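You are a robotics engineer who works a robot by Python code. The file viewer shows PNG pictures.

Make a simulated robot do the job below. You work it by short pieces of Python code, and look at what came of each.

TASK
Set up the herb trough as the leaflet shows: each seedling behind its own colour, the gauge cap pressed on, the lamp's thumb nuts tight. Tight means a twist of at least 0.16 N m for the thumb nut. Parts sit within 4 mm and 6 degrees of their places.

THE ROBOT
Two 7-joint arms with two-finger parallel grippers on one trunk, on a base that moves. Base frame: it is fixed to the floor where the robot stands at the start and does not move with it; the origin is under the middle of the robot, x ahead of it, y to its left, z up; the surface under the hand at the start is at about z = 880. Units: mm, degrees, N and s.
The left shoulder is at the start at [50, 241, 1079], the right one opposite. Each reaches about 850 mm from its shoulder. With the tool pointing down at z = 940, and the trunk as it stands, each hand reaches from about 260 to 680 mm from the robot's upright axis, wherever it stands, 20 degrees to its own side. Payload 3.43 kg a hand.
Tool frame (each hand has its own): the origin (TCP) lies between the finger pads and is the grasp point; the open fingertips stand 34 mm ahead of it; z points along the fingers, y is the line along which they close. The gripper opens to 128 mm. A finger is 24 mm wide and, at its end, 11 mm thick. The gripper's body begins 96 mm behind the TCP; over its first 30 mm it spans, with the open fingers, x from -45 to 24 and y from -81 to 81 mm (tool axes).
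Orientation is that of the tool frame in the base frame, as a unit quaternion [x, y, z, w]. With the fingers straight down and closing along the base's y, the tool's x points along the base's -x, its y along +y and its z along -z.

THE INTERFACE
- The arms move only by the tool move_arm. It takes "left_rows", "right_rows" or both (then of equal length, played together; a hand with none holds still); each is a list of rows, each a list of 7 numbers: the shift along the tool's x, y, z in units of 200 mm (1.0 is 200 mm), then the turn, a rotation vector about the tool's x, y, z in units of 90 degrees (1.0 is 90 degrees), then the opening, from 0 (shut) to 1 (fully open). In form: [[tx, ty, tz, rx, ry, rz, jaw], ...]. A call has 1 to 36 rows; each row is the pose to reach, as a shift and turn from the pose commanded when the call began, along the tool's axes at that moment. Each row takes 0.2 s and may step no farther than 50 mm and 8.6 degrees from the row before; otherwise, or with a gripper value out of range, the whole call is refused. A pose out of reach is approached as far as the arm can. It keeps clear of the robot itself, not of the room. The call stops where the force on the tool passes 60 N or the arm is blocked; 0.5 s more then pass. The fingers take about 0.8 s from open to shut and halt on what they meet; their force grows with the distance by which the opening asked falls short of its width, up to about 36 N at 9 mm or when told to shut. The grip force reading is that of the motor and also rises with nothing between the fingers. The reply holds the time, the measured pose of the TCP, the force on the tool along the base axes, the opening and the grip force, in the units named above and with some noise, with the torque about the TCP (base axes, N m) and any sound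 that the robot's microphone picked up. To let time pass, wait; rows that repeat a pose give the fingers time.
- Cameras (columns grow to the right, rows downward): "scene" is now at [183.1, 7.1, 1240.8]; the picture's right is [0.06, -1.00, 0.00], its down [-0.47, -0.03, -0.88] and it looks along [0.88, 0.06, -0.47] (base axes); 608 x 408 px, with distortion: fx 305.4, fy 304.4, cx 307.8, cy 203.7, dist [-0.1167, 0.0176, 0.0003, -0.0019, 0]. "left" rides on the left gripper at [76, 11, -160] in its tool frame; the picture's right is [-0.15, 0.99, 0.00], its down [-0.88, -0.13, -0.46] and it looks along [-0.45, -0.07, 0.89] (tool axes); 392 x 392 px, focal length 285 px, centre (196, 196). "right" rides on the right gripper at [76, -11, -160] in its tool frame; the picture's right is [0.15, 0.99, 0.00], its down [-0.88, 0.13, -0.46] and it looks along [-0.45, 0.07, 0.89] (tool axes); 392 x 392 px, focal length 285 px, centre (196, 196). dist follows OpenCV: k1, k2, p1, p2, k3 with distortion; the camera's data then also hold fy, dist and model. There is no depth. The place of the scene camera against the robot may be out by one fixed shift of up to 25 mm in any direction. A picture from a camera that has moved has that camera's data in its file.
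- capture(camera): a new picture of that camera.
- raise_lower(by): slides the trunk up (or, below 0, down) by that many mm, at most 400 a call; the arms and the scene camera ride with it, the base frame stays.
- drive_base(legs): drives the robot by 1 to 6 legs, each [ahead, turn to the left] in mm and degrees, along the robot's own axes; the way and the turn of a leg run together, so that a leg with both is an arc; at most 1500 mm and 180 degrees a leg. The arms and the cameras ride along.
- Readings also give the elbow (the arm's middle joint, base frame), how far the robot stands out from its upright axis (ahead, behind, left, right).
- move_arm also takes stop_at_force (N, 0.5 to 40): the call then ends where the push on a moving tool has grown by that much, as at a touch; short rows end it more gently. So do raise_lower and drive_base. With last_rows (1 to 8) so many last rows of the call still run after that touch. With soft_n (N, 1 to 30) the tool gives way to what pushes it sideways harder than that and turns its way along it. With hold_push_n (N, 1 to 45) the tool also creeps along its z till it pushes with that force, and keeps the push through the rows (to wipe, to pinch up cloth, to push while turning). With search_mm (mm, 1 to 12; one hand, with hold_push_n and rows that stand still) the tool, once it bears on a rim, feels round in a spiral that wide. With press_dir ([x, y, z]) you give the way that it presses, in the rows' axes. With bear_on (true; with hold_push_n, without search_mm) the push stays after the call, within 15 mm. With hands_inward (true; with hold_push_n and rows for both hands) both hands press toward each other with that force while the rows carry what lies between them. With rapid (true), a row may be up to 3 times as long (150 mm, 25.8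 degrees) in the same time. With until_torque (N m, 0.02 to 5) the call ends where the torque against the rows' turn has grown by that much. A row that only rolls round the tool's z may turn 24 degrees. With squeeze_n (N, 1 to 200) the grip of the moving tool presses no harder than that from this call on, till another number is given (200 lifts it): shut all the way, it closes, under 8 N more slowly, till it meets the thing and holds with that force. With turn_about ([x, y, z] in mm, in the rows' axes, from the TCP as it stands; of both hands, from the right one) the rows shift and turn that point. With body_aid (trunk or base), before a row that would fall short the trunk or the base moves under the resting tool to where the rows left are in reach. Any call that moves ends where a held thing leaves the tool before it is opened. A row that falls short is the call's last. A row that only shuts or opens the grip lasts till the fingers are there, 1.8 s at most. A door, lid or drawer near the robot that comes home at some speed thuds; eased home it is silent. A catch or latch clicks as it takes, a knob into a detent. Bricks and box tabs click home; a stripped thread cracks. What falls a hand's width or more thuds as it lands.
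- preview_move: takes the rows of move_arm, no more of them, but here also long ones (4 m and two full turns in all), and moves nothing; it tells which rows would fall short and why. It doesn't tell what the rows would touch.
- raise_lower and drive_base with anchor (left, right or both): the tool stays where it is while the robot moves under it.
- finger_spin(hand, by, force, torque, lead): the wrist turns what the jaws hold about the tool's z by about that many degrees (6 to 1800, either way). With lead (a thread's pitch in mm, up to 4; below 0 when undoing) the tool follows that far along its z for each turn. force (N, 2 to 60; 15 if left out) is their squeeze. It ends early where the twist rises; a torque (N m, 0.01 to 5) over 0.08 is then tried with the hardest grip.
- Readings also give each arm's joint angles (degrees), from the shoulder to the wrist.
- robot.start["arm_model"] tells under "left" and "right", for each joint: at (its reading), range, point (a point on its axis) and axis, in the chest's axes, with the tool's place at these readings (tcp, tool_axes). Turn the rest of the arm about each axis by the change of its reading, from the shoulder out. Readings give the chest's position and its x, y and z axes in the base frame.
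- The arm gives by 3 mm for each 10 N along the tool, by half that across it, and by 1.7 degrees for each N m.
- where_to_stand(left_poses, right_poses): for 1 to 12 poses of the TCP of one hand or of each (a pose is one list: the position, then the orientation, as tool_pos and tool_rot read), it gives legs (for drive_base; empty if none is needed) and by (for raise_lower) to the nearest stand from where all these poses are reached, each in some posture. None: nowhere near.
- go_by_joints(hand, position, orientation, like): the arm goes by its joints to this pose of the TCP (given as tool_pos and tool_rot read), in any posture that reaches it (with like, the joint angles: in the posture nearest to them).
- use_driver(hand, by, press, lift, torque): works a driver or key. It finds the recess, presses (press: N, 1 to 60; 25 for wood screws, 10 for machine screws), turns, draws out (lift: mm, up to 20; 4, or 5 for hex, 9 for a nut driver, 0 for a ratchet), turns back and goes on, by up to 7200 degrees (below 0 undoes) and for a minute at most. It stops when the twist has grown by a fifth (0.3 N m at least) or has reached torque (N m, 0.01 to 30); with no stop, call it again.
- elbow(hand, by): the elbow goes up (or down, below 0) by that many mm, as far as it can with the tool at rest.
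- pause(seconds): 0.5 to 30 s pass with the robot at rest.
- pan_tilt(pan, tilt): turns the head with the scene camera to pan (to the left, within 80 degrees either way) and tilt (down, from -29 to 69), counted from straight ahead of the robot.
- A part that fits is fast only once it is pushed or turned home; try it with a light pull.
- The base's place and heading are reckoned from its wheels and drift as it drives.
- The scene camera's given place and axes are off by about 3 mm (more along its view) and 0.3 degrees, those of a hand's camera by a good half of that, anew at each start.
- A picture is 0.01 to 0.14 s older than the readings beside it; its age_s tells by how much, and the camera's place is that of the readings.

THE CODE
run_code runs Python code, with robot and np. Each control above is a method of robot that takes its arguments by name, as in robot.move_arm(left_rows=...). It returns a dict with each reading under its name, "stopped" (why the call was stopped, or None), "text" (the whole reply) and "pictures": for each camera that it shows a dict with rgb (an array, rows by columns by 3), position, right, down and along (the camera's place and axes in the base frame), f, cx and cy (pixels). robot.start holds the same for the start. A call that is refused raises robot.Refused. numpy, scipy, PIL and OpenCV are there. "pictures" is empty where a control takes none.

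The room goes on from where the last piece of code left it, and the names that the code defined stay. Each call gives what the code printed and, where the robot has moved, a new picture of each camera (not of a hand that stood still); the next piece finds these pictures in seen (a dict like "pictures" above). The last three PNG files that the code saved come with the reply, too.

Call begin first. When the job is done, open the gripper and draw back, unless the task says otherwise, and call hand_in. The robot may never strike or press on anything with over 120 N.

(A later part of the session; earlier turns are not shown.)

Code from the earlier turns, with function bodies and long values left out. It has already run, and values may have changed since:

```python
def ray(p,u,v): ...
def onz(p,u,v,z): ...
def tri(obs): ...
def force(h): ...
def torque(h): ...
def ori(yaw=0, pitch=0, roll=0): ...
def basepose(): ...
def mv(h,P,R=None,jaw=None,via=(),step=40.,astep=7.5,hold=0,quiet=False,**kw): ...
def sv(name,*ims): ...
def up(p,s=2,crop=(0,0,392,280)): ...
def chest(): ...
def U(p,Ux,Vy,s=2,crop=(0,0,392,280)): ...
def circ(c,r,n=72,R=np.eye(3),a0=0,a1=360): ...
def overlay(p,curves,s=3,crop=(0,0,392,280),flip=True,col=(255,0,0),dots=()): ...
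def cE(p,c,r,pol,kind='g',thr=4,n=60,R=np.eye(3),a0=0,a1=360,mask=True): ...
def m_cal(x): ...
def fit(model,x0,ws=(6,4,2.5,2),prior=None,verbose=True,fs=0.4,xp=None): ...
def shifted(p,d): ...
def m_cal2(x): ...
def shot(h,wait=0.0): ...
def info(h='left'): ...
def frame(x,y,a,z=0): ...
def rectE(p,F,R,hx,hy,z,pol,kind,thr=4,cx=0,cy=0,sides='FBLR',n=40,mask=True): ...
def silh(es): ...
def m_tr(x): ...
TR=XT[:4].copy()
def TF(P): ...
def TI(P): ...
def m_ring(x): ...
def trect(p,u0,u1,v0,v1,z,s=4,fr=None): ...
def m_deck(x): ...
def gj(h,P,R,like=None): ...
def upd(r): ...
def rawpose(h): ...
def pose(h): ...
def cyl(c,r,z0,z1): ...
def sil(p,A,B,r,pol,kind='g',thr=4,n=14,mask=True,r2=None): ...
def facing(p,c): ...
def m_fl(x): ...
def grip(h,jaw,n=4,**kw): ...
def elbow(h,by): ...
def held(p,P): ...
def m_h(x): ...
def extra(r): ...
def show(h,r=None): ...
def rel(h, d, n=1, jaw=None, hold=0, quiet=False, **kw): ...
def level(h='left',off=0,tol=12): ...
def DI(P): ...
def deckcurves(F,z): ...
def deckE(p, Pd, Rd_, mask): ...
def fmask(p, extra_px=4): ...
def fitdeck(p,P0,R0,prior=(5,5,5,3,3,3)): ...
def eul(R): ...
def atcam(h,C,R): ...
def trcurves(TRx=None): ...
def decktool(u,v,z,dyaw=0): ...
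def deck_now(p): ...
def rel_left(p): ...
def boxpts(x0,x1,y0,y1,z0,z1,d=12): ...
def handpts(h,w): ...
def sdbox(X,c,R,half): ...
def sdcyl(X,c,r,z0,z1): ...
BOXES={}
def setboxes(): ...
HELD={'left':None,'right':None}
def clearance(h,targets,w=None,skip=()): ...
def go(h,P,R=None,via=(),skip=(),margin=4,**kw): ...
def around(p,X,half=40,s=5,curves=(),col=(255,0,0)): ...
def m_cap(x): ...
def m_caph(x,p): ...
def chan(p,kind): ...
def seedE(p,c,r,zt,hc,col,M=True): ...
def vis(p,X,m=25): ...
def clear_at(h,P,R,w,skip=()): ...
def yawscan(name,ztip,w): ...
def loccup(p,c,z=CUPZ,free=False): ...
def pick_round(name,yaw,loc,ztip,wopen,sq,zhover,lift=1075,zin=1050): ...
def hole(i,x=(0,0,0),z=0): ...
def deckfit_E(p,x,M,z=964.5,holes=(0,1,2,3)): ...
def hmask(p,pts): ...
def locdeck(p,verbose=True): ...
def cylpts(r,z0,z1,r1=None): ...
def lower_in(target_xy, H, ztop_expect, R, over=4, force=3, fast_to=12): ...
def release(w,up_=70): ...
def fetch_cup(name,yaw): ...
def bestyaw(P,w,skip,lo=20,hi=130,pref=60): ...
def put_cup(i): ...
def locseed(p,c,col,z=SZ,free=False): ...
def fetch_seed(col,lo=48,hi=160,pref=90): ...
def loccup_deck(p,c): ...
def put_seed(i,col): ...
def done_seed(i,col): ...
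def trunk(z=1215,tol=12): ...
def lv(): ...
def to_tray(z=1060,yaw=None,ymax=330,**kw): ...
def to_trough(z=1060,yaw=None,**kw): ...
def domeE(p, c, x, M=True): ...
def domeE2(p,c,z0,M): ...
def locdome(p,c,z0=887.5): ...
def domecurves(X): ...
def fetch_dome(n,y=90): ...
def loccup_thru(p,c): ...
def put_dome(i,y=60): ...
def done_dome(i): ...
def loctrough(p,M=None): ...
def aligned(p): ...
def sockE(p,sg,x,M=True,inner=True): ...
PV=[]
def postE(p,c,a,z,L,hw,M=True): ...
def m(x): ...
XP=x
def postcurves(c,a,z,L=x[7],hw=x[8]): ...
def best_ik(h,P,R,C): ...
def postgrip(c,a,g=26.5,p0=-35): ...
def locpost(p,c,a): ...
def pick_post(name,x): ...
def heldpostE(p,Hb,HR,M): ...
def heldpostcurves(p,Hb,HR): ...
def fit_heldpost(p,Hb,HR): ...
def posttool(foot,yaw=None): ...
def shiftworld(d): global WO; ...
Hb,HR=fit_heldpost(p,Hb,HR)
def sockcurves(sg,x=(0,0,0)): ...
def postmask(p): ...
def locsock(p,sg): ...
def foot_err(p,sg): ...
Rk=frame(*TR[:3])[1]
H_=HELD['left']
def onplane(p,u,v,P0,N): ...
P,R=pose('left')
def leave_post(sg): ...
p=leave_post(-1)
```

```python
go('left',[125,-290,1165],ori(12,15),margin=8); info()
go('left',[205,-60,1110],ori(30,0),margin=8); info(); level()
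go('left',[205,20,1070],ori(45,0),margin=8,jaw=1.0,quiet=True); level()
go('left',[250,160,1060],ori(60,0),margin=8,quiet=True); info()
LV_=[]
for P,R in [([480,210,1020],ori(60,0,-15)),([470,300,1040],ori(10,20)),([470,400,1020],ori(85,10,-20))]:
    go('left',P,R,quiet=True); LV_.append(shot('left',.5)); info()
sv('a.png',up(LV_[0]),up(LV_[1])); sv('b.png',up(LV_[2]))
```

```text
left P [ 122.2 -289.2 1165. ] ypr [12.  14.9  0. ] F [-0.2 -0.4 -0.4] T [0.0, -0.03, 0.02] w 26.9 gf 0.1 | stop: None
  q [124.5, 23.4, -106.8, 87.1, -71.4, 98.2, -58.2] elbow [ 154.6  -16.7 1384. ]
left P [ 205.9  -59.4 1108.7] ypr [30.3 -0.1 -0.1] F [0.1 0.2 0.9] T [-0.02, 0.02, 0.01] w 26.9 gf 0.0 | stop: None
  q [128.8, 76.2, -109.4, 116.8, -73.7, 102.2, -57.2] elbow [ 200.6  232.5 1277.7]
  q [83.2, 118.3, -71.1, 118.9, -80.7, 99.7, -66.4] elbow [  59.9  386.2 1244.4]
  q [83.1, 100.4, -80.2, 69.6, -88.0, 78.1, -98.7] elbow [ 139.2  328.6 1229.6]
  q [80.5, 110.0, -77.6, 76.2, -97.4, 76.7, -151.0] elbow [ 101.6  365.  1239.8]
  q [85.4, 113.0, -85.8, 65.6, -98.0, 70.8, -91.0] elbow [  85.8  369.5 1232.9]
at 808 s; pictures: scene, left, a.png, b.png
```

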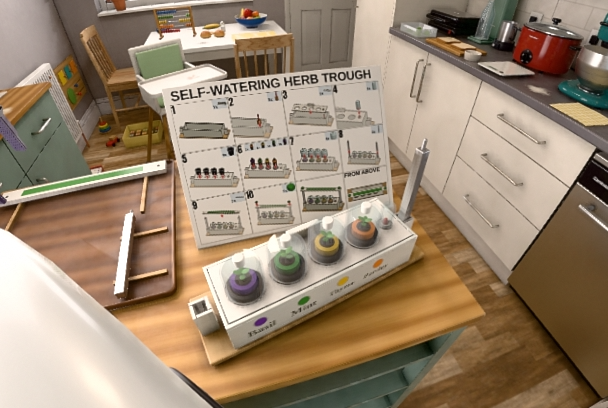

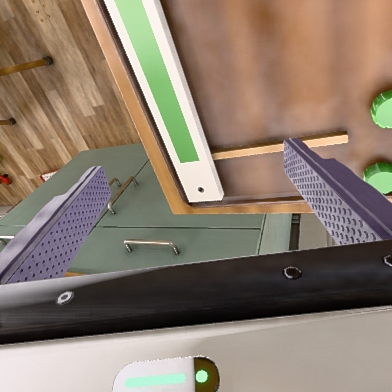

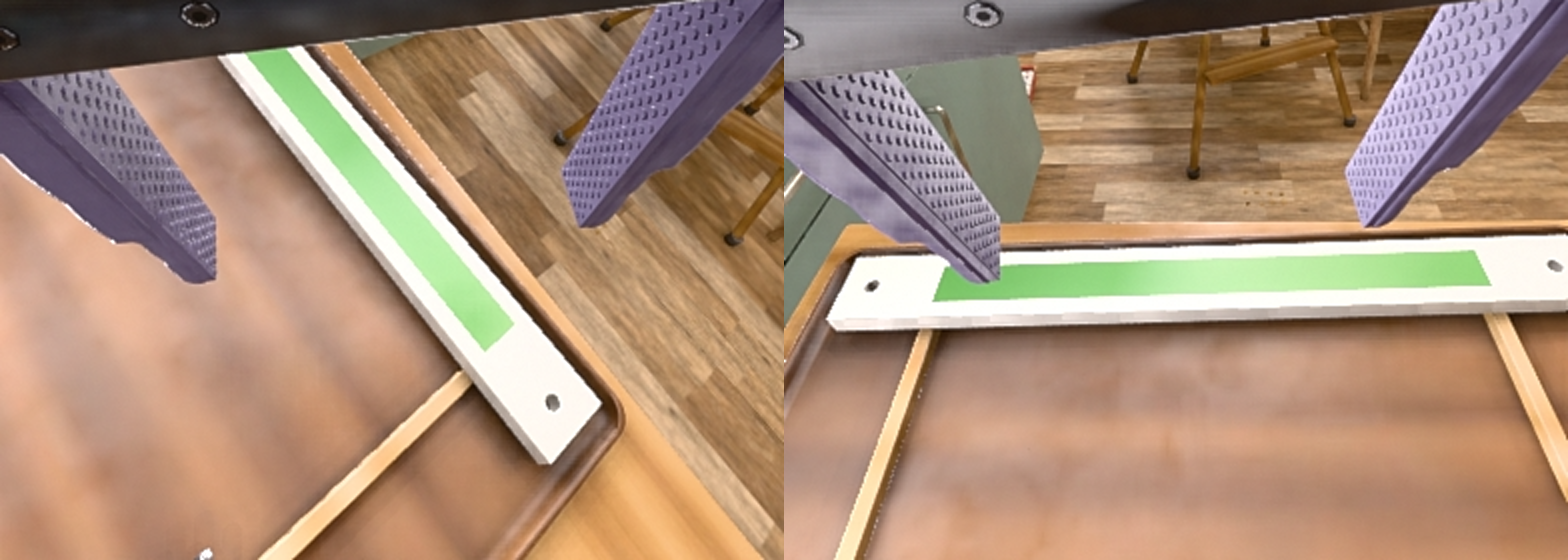

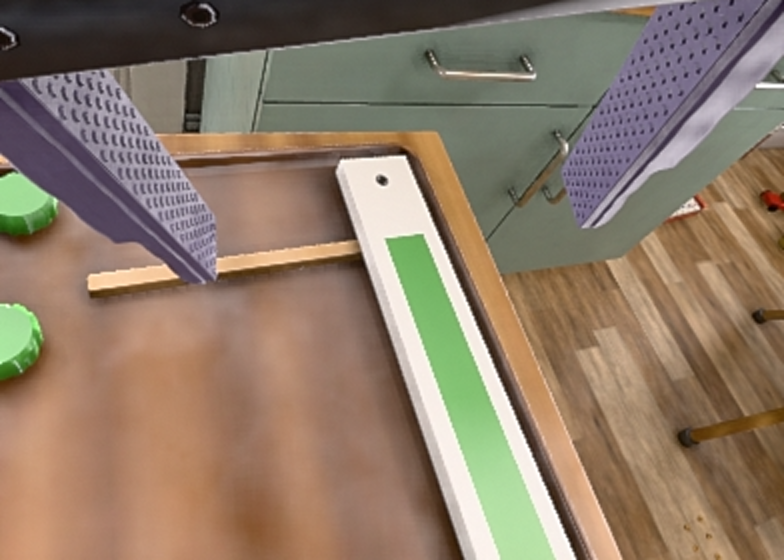

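```python
def lampE(p,F,R,g,M=True,holes=True):
    # g: half width, half length, strip half width, strip half length, hole distance, hole radius ; top face at local z=0
    o=silh(rectE(p,F,R,g[0],g[1],0,-1,'b',8,n=50,mask=M,sides='FB')+rectE(p,F,R,g[0],g[1],0,-1,'b',8,n=10,mask=M,sides='LR'))
    o+=rectE(p,F,R,g[2],g[3],0,-1,'gr',5,n=50,mask=M,sides='FB')+rectE(p,F,R,g[2],g[3],0,-1,'gr',5,n=8,mask=M,sides='LR')
    if holes:
        for s in(1,-1): o.append(cE(p,F([0,s*g[4],0]),g[5],1,'g',8,16,R=R,mask=M))
    return o
for p in LV_: chan(p,'gr'); chan(p,'b')
hl_=tri([U(LV_[1],872,285),U(LV_[2],382,181)]); hr_=tri([U(LV_[0],552,402),U(LV_[1],1556,265)]); print(hl_,hr_)
c=(hl_[0]+hr_[0])/2; d=hl_[0]-hr_[0]
def m(x):
    F,R=frame(x[0],x[1],x[2],x[3]); return [e for k,p in enumerate(LV_) for e in lampE(shifted(p,x[10+3*k:13+3*k]),F,R,x[4:10])]
x=fit(m,np.r_[c[:2],np.degrees(np.arctan2(d[1],d[0]))-90,c[2],20,203,12,150,187.6,4,np.zeros(9)],ws=(6,4,2.5,1.5),prior=[10]*10+[.7]*9); print(x[:10].round(2).tolist(),x[10:]); XL=x; LG=x[4:10].copy()
def lampcurves(F,R,g=None,t=12):
    g=LG if g is None else g; q=lambda a,b,z: F([[-a,-b,z],[a,-b,z],[a,b,z],[-a,b,z],[-a,-b,z]])
    return [q(g[0],g[1],0),q(g[2],g[3],0),F([[-g[0],-g[1],-t],[-g[0],g[1],-t]])]+[circ(F([0,s*g[4],0]),g[5],R=R) for s in(1,-1)]
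F,R=frame(*x[:4]); sv('a.png',around(shifted(LV_[0],x[10:13]),F([0,-170,0]),55,7,lampcurves(F,R)),around(shifted(LV_[2],x[16:19]),F([0,170,0]),55,7,lampcurves(F,R)))
print('tray far rim',onz(*U(LV_[1],1200,240),897),'batten ends',onz(*U(LV_[2],89,282),895.6),onz(*U(PV[2],381,243),895.6))
```

```text
(array([521.6, 476.4, 915.7]), [0.2, 0.2]) (array([537.8, 107.7, 907.7]), [0.1, 0.1])
n 436 med 0.1 inl 1.0
[532.8, 295.43, 1.68, 906.81, 21.09, 205.07, 11.65, 149.74, 187.78, 3.62] [-0.1  0.2 -0.1 -0.4 -0.   0.1  0.5 -0.2  0. ]
tray far rim [566.3 298.4 897. ] batten ends [375.9 444.2 895.6] [382.9 140.  895.6]
at 808 s; pictures: a.png
```

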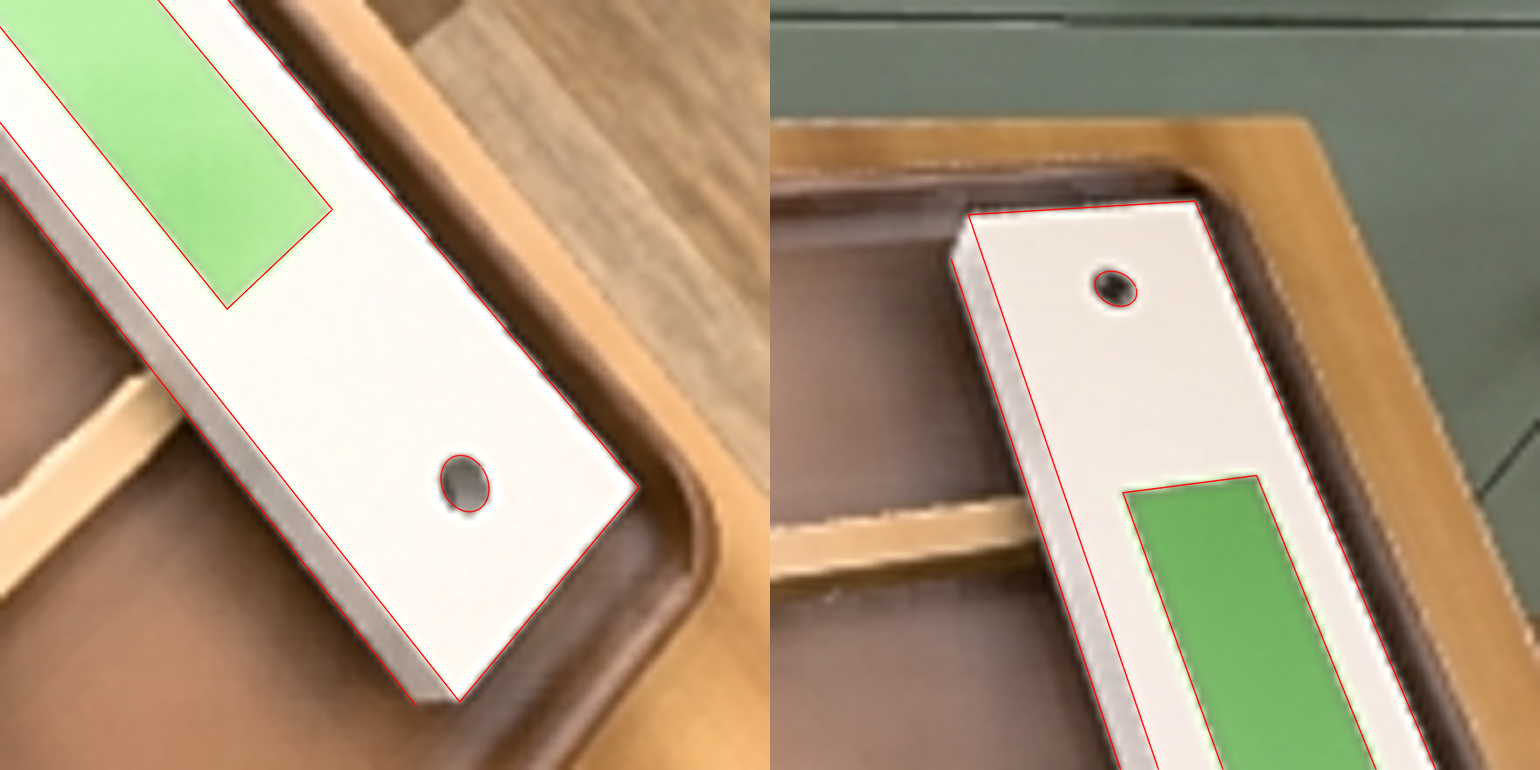

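```python
def loclamp(p,x0,M=None,prior=(5,5,1,.01)):
    M=fmask(p,2) if M is None else M; chan(p,'gr'); chan(p,'b')
    def mod(x): F,R=frame(*x); return lampE(p,F,R,LG,M)
    return fit(mod,x0,ws=(5,3,1.5),prior=prior)
LX=XL[:4].copy(); BOXES['lamp']=(np.r_[LX[:2],901],frame(*LX[:3])[1],np.array([21,205,6.]))
Rl=ori(90+LX[2],0,-10); print(Rl[:,2])
tip=np.r_[LX[:2],898.5]-[0.4,0,0]
go('left',tip-34*Rl[:,2]+[-15,0,60],Rl,jaw=53/128,squeeze_n=200); trunk(1180,8); info()
go('left',tip-34*Rl[:,2]+[0,0,22],Rl,skip=('lamp',),step=15); info()
p=shot('left',.5); x=loclamp(p,LX,prior=(5,.01,1,.01)); print(x)
sv('a.png',overlay(p,lampcurves(*frame(*x)),3))
```

```text
[ 0.2  0.  -1. ]
left P [512.5 295.3 994.3] ypr [ 91.6  -0.2 -10.1] F [ 0.5 -0.2 -0.2] T [-0.02, -0.02, -0.01] w 52.8 gf 0.1 | stop: None
  q [90.5, 90.4, -77.2, 41.7, -100.6, 88.6, -86.3] elbow [ 177.   284.7 1183.1]
left P [525.4 294.7 954. ] ypr [ 92.   -0.1 -10. ] F [-1.1 -0.2 -1.1] T [-0.01, 0.02, 0.02] w 52.8 gf 0.0 | stop: None
  q [84.7, 86.4, -80.9, 33.9, -93.5, 81.8, -88.9] elbow [ 187.8  269.6 1176.9]
n 90 med 0.21 inl 1.0
[531.4 295.4   1.7 906.8]
at 812 s; pictures: scene, right, left, a.png
```

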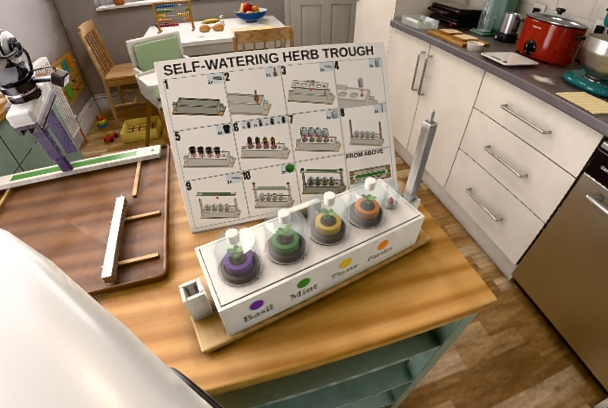

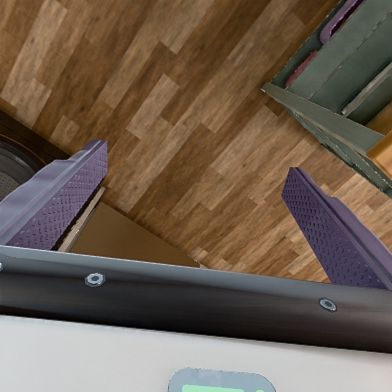

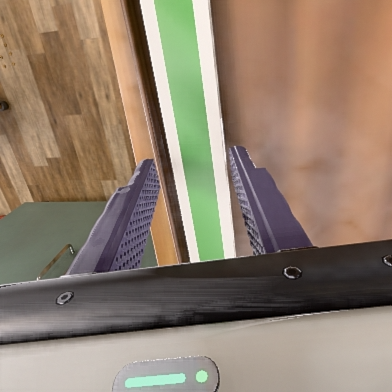

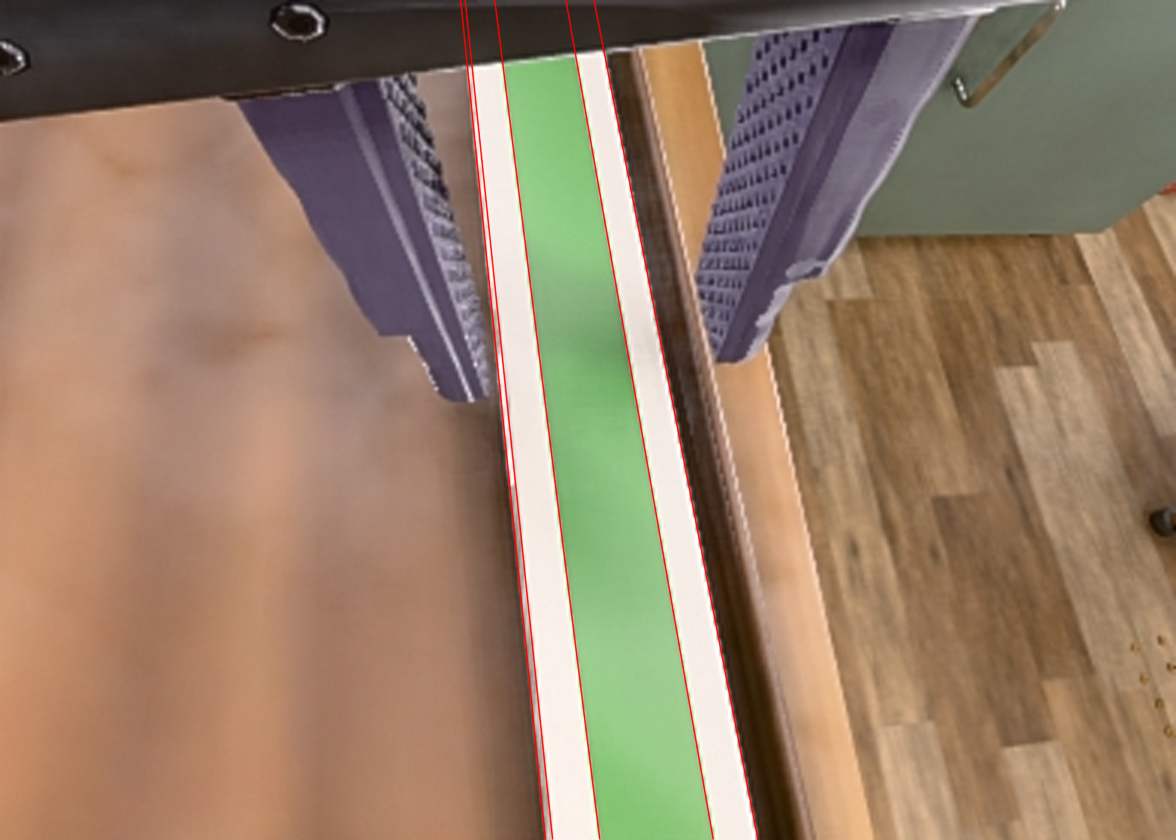

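```python
tip=np.r_[x[:2],898.7]+[0.4,0,0]
r=mv('left',tip-34*Rl[:,2],Rl,step=3,stop_at_force=4)
grip('left',0.0,4,squeeze_n=20)
rel('left',[0,0,6],3,hold=2); p=shot('left',.5); print(force('left'),torque('left').round(2).tolist())
Pt=p['tool'][0]; x=loclamp(p,np.r_[x[:3],912.8],prior=(5,.01,1,3)); print(x)
sv('a.png',overlay(p,lampcurves(*frame(*x)),2),shot('scene')['rgb'])
```

```text
left P [526.9 295.2 931.7] ypr [91.4 -0.  -9.7] F [-0.1 -0.1 -0.3] T [-0.02, 0.02, -0.01] w 52.8 gf 0.2 | stop: None
left P [526.7 295.5 931.8] ypr [91.5  0.5 -9.7] F [ 0.1 -0.3 -0.2] T [0.01, -0.01, -0.01] w 42.7 gf 17.3 | stop: None
left P [527.2 295.8 939.1] ypr [91.6  0.6 -9.8] F [-0.9  0.2 -2. ] T [-0.01, -0.0, 0.02] w 42.7 gf 17.4 | stop: None
[-0.3 -0.6 -2. ] [0.02, 0.01, -0.01]
n 74 med 0.2 inl 1.0
[532.4 295.4   1.7 915.4]
at 817 s; pictures: scene, left, a.png
```

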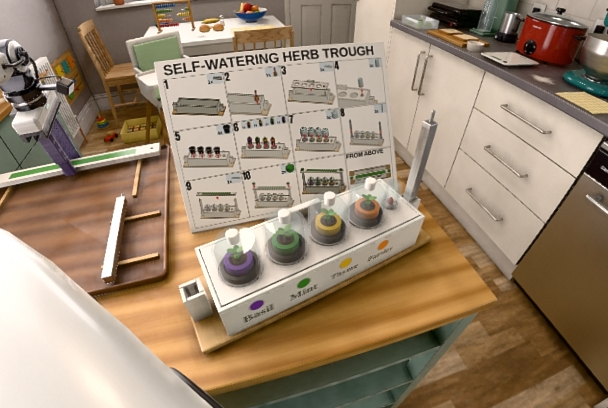

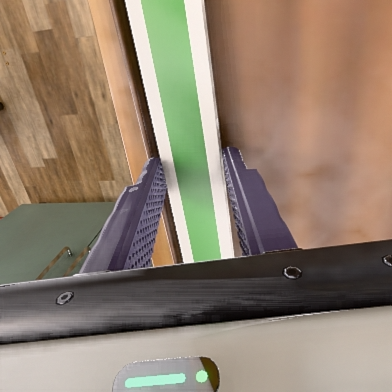

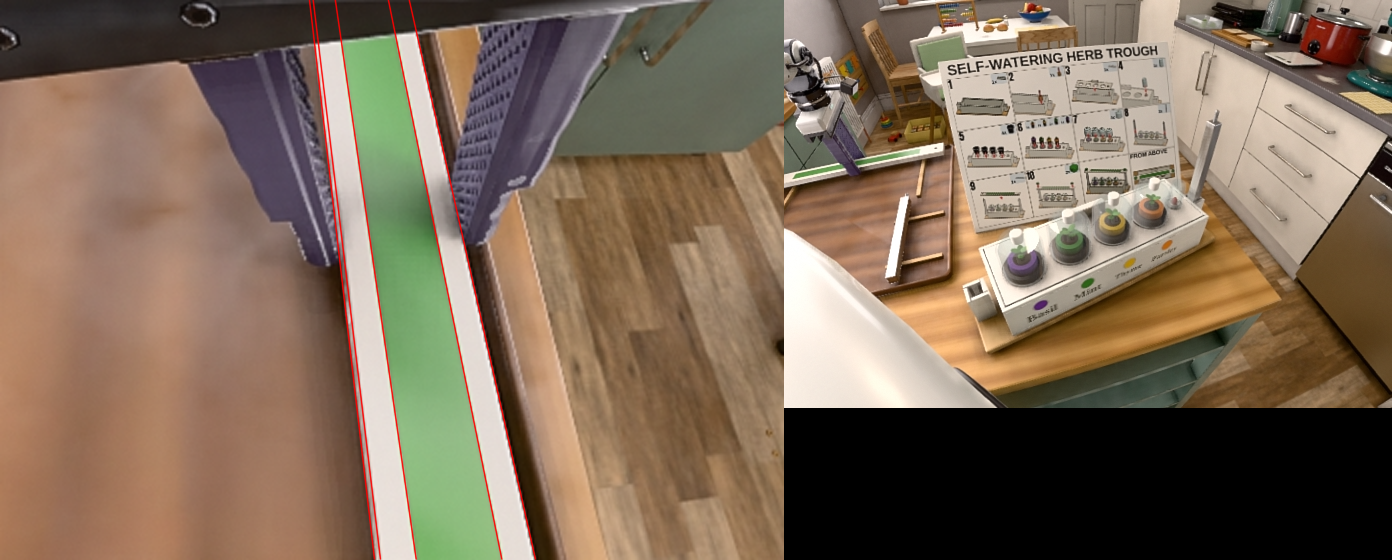

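```python
d=frame(0,0,1.8)[1]@[-110,0,0]
rel('left',d,14,stop_at_force=4)
rel('left',[0,0,-10],8,stop_at_force=3)
grip('left',54/128,3,squeeze_n=200)
rel('left',[0,0,60],4)
LX=np.r_[x[:2]+d[:2],x[2],906.8]; BOXES['lamp']=(np.r_[LX[:2],901],frame(*LX[:3])[1],np.array([21,205,6.]))
go('left',[380,280,1060],ori(10,15),jaw=1.0,quiet=True); p=shot('left',.5); LX=loclamp(p,LX); print(LX)
sv('a.png',overlay(p,lampcurves(*frame(*LX)),3))
```

```text
left P [418.5 291.9 937. ] ypr [91.4  0.2 -9.7] F [-0.   0.2 -1.9] T [0.01, -0.01, -0.02] w 42.7 gf 17.2 | stop: None
left P [417.1 291.3 930.9] ypr [91.6  0.4 -9.8] F [-0.  -0.8 -0.1] T [-0.08, -0.04, 0.01] w 42.3 gf 21.4 | stop: stopped in row 8 (left hand): the force on the tool changed by as much as was asked
left P [417.1 291.3 930.9] ypr [91.6  0.4 -9.8] F [-0.4 -0.5  0.2] T [0.02, 0.01, -0.02] w 53.6 gf 0.1 | stop: None
left P [418.  292.  991.1] ypr [91.5  0.4 -9.8] F [ 0.4 -0.1  0.9] T [0.02, -0.02, -0.02] w 53.6 gf 0.1 | stop: None
n 206 med 0.19 inl 1.0
[422.2 291.2   1.8 906.8]
at 830 s; pictures: scene, left, a.png
```

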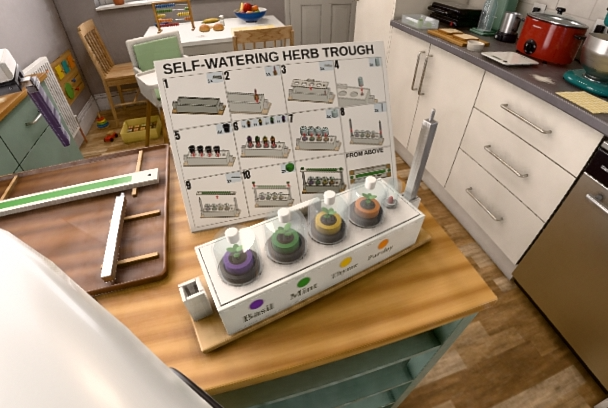

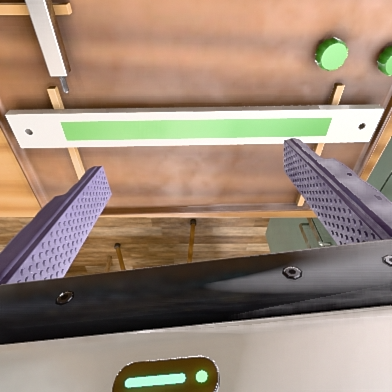

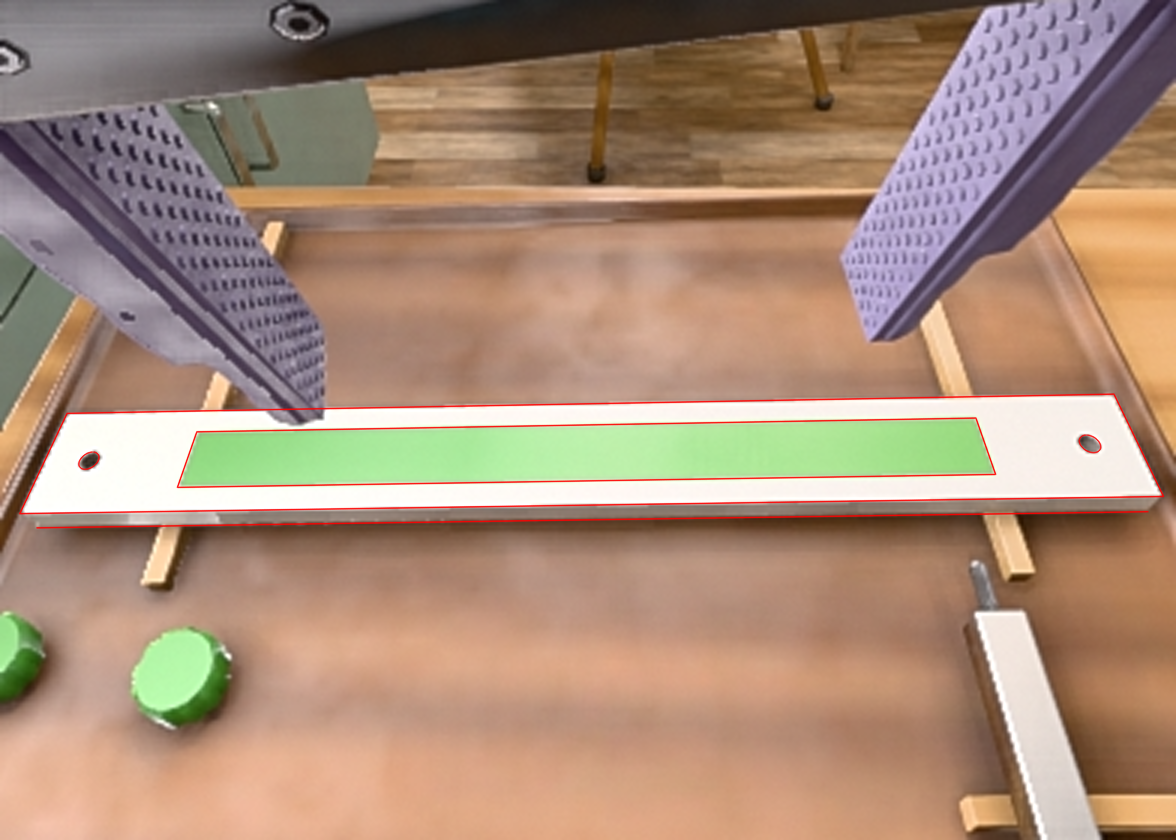

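```python
BOXES['lamp']=(np.r_[LX[:2],901],frame(*LX[:3])[1],np.array([21,205,6.]))
c=XP[:2]+[2.3,-3]; P,R=postgrip(c,1.9)
go('left',[310,190,1020],ori(2,-15),jaw=32/128,squeeze_n=200,quiet=True); trunk(1205,10); level(); info()
go('left',P+[0,0,45],R); info()
p=shot('left',.5); x=locpost(p,c,1.9); print(x); assert fit.inl>.9
Hb,HR,p,h=pick_post('post1',x)
Hb,HR=fit_heldpost(h,Hb,HR); print(Hb); HELD['left']=boxpts(0,218,-8,8,-8,8,8)@HR.T+Hb
sv('a.png',overlay(h,heldpostcurves(h,Hb,HR),4,(130,0,260,200)))
```

```text
q [90.6, 105.6, -82.5, 89.5, -80.6, 109.8, -140.0] elbow [ 117.7  346.7 1207. ]
left P [295.  152.5 970.7] ypr [  2.  -35.2   0.4] F [ 0.3 -0.1 -0.1] T [0.03, 0.0, 0.0] w 32.2 gf 0.1 | stop: None
  q [83.6, 92.2, -91.7, 72.5, -67.5, 111.6, -143.8] elbow [ 169.9  293.6 1202.6]
n 57 med 0.11 inl 1.0
[268.  152.7   1.8]
n 57 med 0.08 inl 1.0
[267.5 151.5   1.9]
left P [294.5 152.3 923.3] ypr [  1.6 -35.1  -0.3] F [0.1 0.4 1.4] T [-0.04, 0.01, 0.0] w 32.2 gf 0.0 | stop: None
n 55 med 0.12 inl 1.0
post foot in tool [91.9  0.7 88.7] axes [[-0.818, -0.003, 0.575], [-0.007, 1.0, -0.004], [-0.575, -0.007, -0.818]]
left P [294.5 152.5 923.2] ypr [  2.  -35.1  -0.3] F [ 0.4  0.2 -0.1] T [0.0, -0.01, -0.02] w 14.9 gf 36.9 | stop: None
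left P [ 295.2  153.5 1009.8] ypr [  2.1 -35.1  -0.2] F [ 0.7 -0.5 -1.2] T [-0.04, -0.01, 0.0] w 14.9 gf 35.8 | stop: None
n 86 med 0.14 inl 0.99
held post [0.08, 0.33, -0.06, -0.05]
[91.8  0.2 88.7]
at 844 s; pictures: scene, right, left, a.png
```

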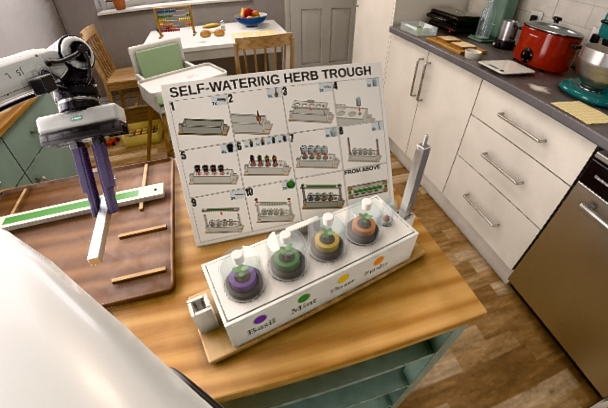

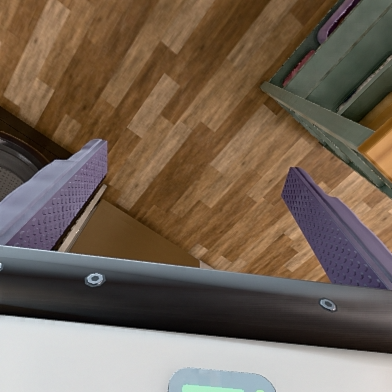

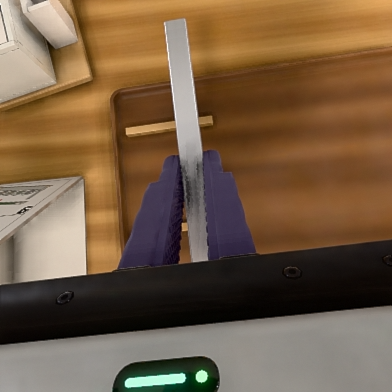

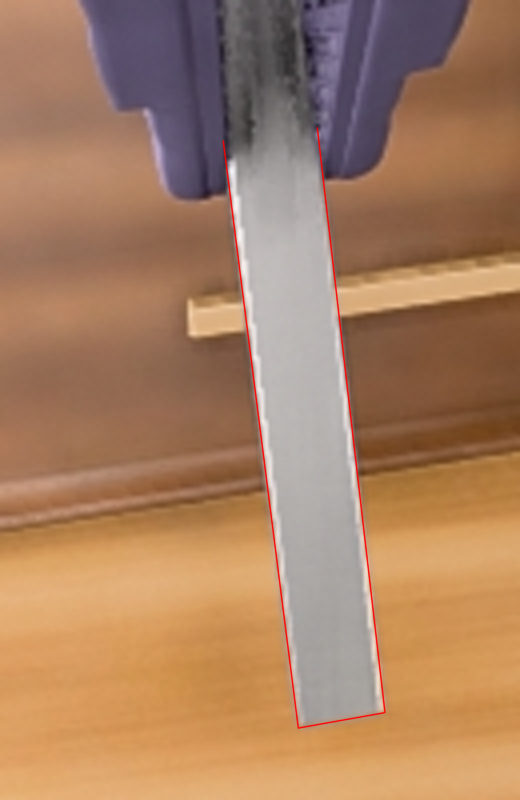

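```python
Hb=Hb+np.array([0.06,0,1.0])
go('left',[255,140,1055],ori(2,-15),margin=8); level(); info()
r=upd(robot.drive_base(legs=[[0,20]],anchor='left')); print(r['stopped']); extra(r); info()
r=upd(robot.drive_base(legs=[[-150,0]])); print(r['stopped']); extra(r); print(basepose(),chest()[0]); show('left'); info(); show('right')
upd(robot.pan_tilt(pan=20,tilt=38))
go('left',[170,60,1120],ori(8,0),margin=15); info()
p=shot('left',.5); x=loctrough(p,hmask(p,HELD['left'])); print(x,fit.inl,fit.n)
sv('a.png',overlay(p,trcurves()+sockcurves(1),3))
```

```text
left P [ 254.5  138.5 1054.7] ypr [  2.  -14.7  -0.2] F [ 0.2  0.  -0.7] T [-0.02, -0.0, 0.01] w 14.9 gf 36.3 | stop: None
  q [89.9, 106.8, -76.7, 104.8, -74.0, 111.4, -124.2] elbow [ 113.   355.5 1213. ]
None
  q [87.2, 71.0, -74.3, 91.4, -77.7, 111.5, -122.1] elbow [ 117.7  364.9 1212.7]
None
(np.float64(-429.91060778267047), np.float64(78.21840778189554), np.float64(-31.299999999999983)) [-427.6   77.3 1216.1]
left P [ 126.1  220.4 1054.6] ypr [  2.4 -15.    0.1] F [-0.1  0.3 -1.6] T [-0.01, -0.0, 0.0] w 14.9 gf 36.3 | stop: None
  q [87.2, 71.0, -74.3, 91.4, -77.7, 111.5, -122.1] elbow [ -10.   441.9 1214.7]
right P [-211.  -416.9 1140. ] ypr [-39.4   0.    0. ] F [-0.7  0.1  0. ] T [0.01, 0.03, -0.02] w 128.0 gf 0.0 | stop: None
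left P [ 169.4   60.8 1121.3] ypr [ 7.9 -0.   0. ] F [ 0.6 -0.1 -0.9] T [0.0, 0.0, -0.03] w 14.9 gf 36.0 | stop: None
  q [104.3, 45.5, -85.9, 79.4, -82.5, 105.8, -105.3] elbow [  35.7  318.3 1272.2]
[0.9 0.  0.1 0. ] 1.0 39
at 856 s; pictures: scene, right, left, a.png
```

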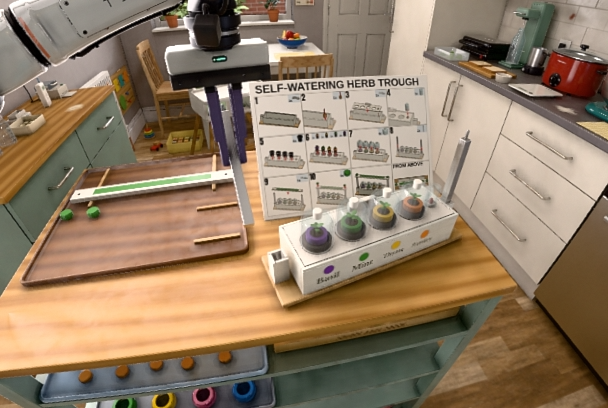

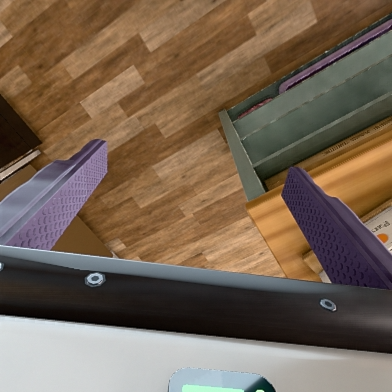

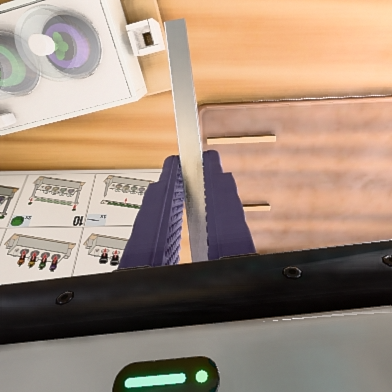

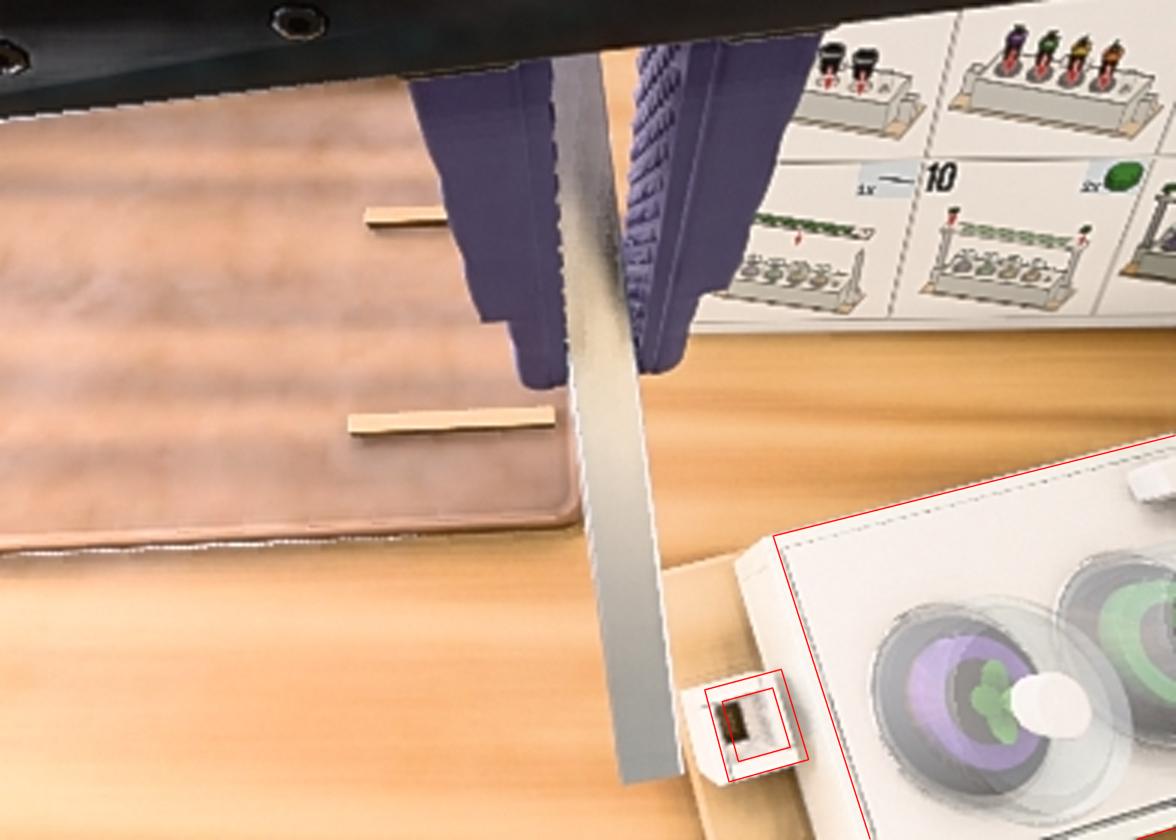

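```python
Pf,Rf_=posttool(TF([0.8,187.6,995]))
go('left',Pf,Rf_,via=[([120,30,1135],ori(11,30))],margin=6); info()
Pf,Rf_=posttool(TF([0.8,187.6,962]))
go('left',Pf,Rf_,step=12,margin=3); info()
p=shot('left',.5); Hb,HR=fit_heldpost(p,Hb,HR); e,z,x=foot_err(p,1); s=shot('scene')
sv('a.png',overlay(p,heldpostcurves(p,Hb,HR)+sockcurves(1,[0.3+x[0],x[1],0]),12,(140,0,210,60)),around(s,TF([-10,187.6,965]),30,12))
```

```text
left P [  64.2    0.2 1120.5] ypr [12.7 55.  -0.5] F [ 0.   0.  -0.8] T [0.0, 0.0, -0.02] w 14.9 gf 35.5 | stop: None
  q [124.6, 20.3, -115.3, 122.5, -105.1, 104.8, -42.6] elbow [   1.1  204.9 1378.7]
   near {'sockets': 6.6, 'trough': 13.6}
left P [  62.8    2.  1087.5] ypr [12.1 55.1  0.4] F [ 0.5 -1.3 -1.6] T [-0.0, 0.02, 0.01] w 14.9 gf 35.8 | stop: None
  q [124.1, 17.1, -121.0, 123.0, -106.0, 100.7, -38.0] elbow [  -2.4  189.2 1377.9]
n 58 med 0.32 inl 0.81
held post [0.4, 0.32, 0.09, 0.11]
n 20 med 0.14 inl 1.0
socket shift [-2.42, 3.4] foot-socket [3.8, -2.69] z 960.6 lean [-0.2  0. ] yaw -0.0
at 861 s; pictures: scene, left, a.png
```

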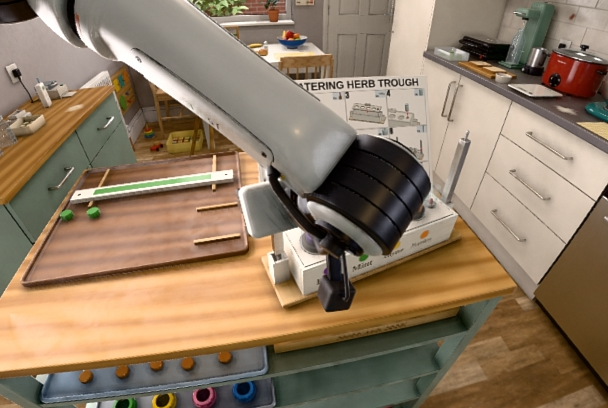

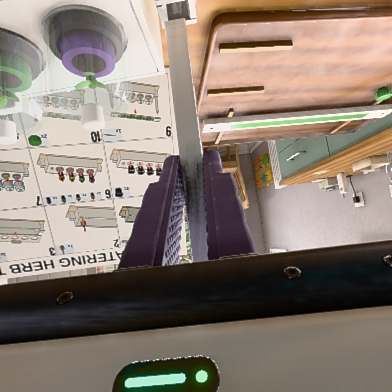

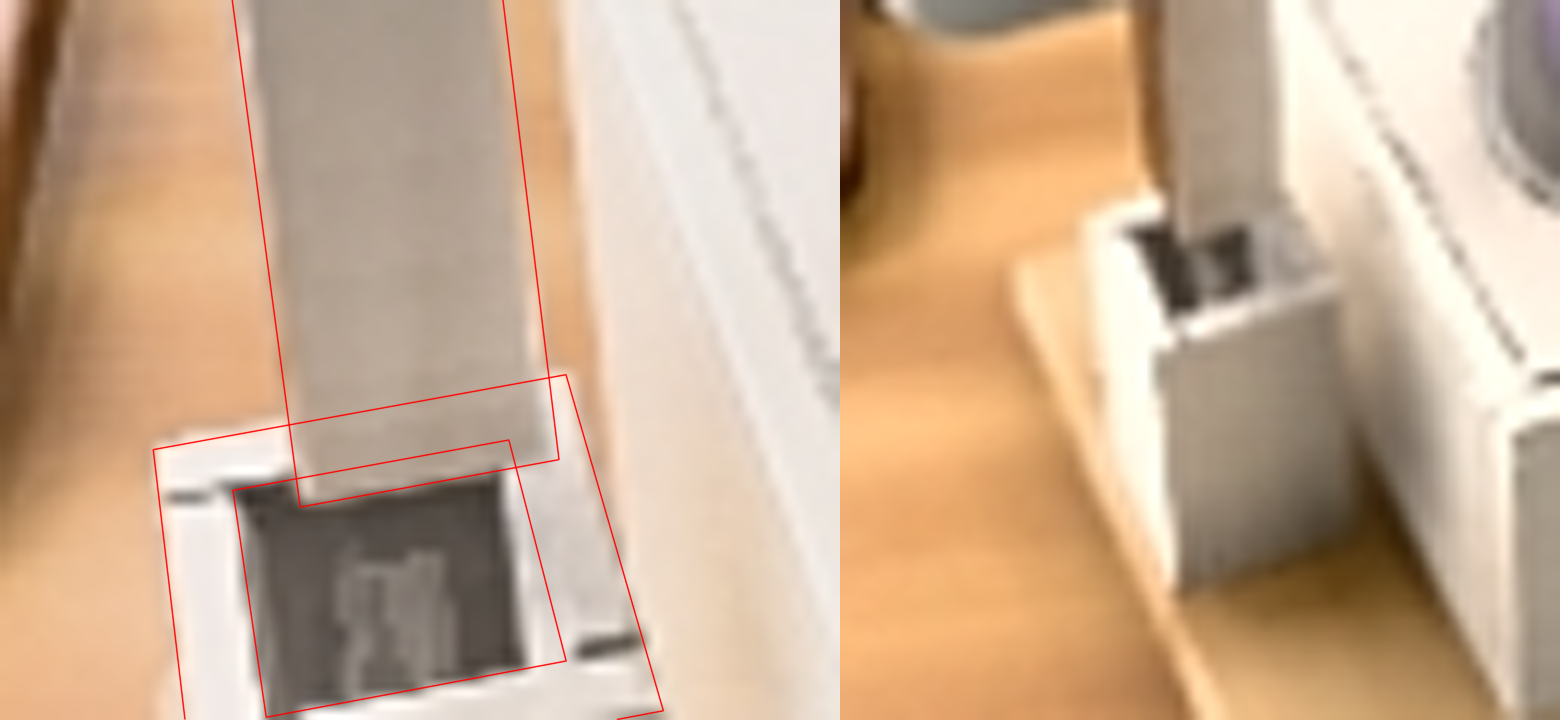

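```python
rel('left',Rk@[-e[0],-e[1],954.5-z],3,hold=2,stop_at_force=3)
p=shot('left',.5); e,z,x=foot_err(p,1); s=shot('scene')
sv('a.png',overlay(p,heldpostcurves(p,Hb,HR)+sockcurves(1,[0.3+x[0],x[1],0]),12,(140,0,210,60)),around(s,TF([-10,187.6,965]),30,12))
```

```text
left P [  58.6    4.6 1082.2] ypr [12.1 55.   0.3] F [-0.2 -0.4 -0.5] T [-0.01, 0.02, -0.02] w 14.9 gf 35.9 | stop: None
n 12 med 0.09 inl 1.0
socket shift [-2.17, -1.89] foot-socket [-0.31, 5.48] z 955.4 lean [-0.1  0.1] yaw -0.1
at 862 s; pictures: scene, left, a.png
```

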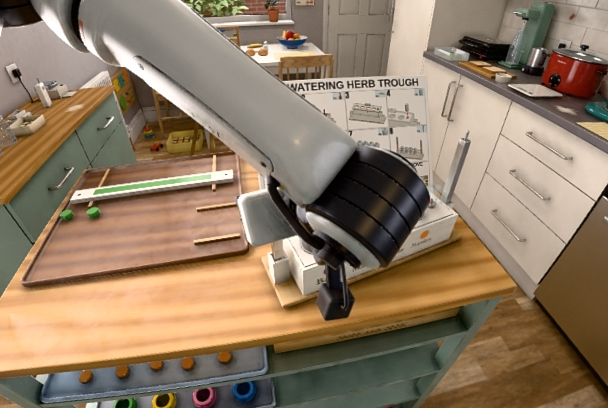

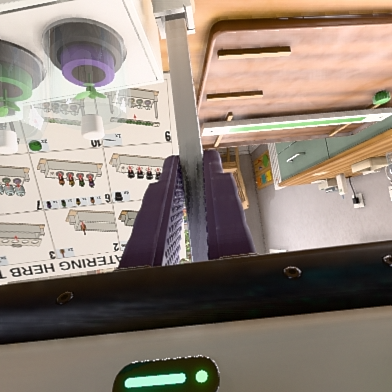

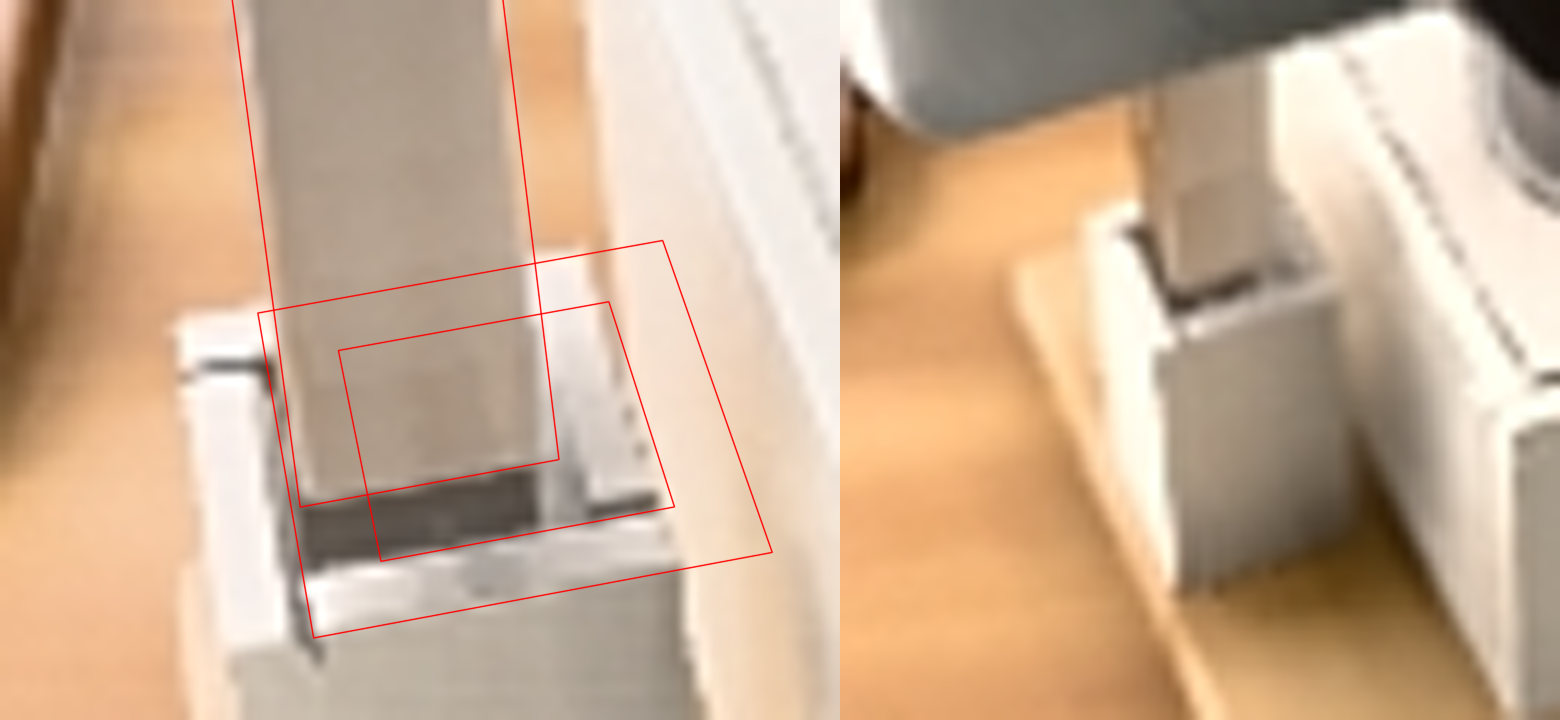

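```python
def locsock(p,sg,x0=(-2.3,3.4)):
    M=postmask(p); F,R=frame(*TR[:3])
    def mod(x):
        k=dict(cx=0.3+x[0],cy=sg*187.6+x[1],n=10,mask=M)
        return rectE(p,F,R,9.1,9.1,951.5,1,'g',8,sides='FL',**k)+rectE(p,F,R,13.9,13.9,951.5,-1,'b',8,sides='L',**k)
    return fit(mod,x0,ws=(2,1.5),prior=[3,3])
e,z,x=foot_err(p,1)
assert np.abs(e).max()<1
rel('left',Rk@[-e[0],-e[1],-14],10,stop_at_force=4)
p=shot('left',.5); print(TI(held(p,Hb)),force('left')@Rk,torque('left').round(2).tolist())
sv('a.png',overlay(p,[],12,(140,0,210,60)),around(shot('scene'),TF([-10,187.6,965]),30,12))
```

```text
n 28 med 0.18 inl 1.0
socket shift [-2.13, 3.79] foot-socket [-0.34, -0.21] z 955.4 lean [-0.1  0.1] yaw -0.1
left P [  59.8    3.9 1068.7] ypr [11.8 55.1  0.5] F [-1.2 -0.1  0.2] T [-0.02, 0.01, -0.03] w 14.9 gf 36.2 | stop: None
[ -1.  190.7 941.9] [ 0.5 -0.3 -1.2] [0.01, 0.0, 0.0]
at 865 s; pictures: scene, left, a.png
```

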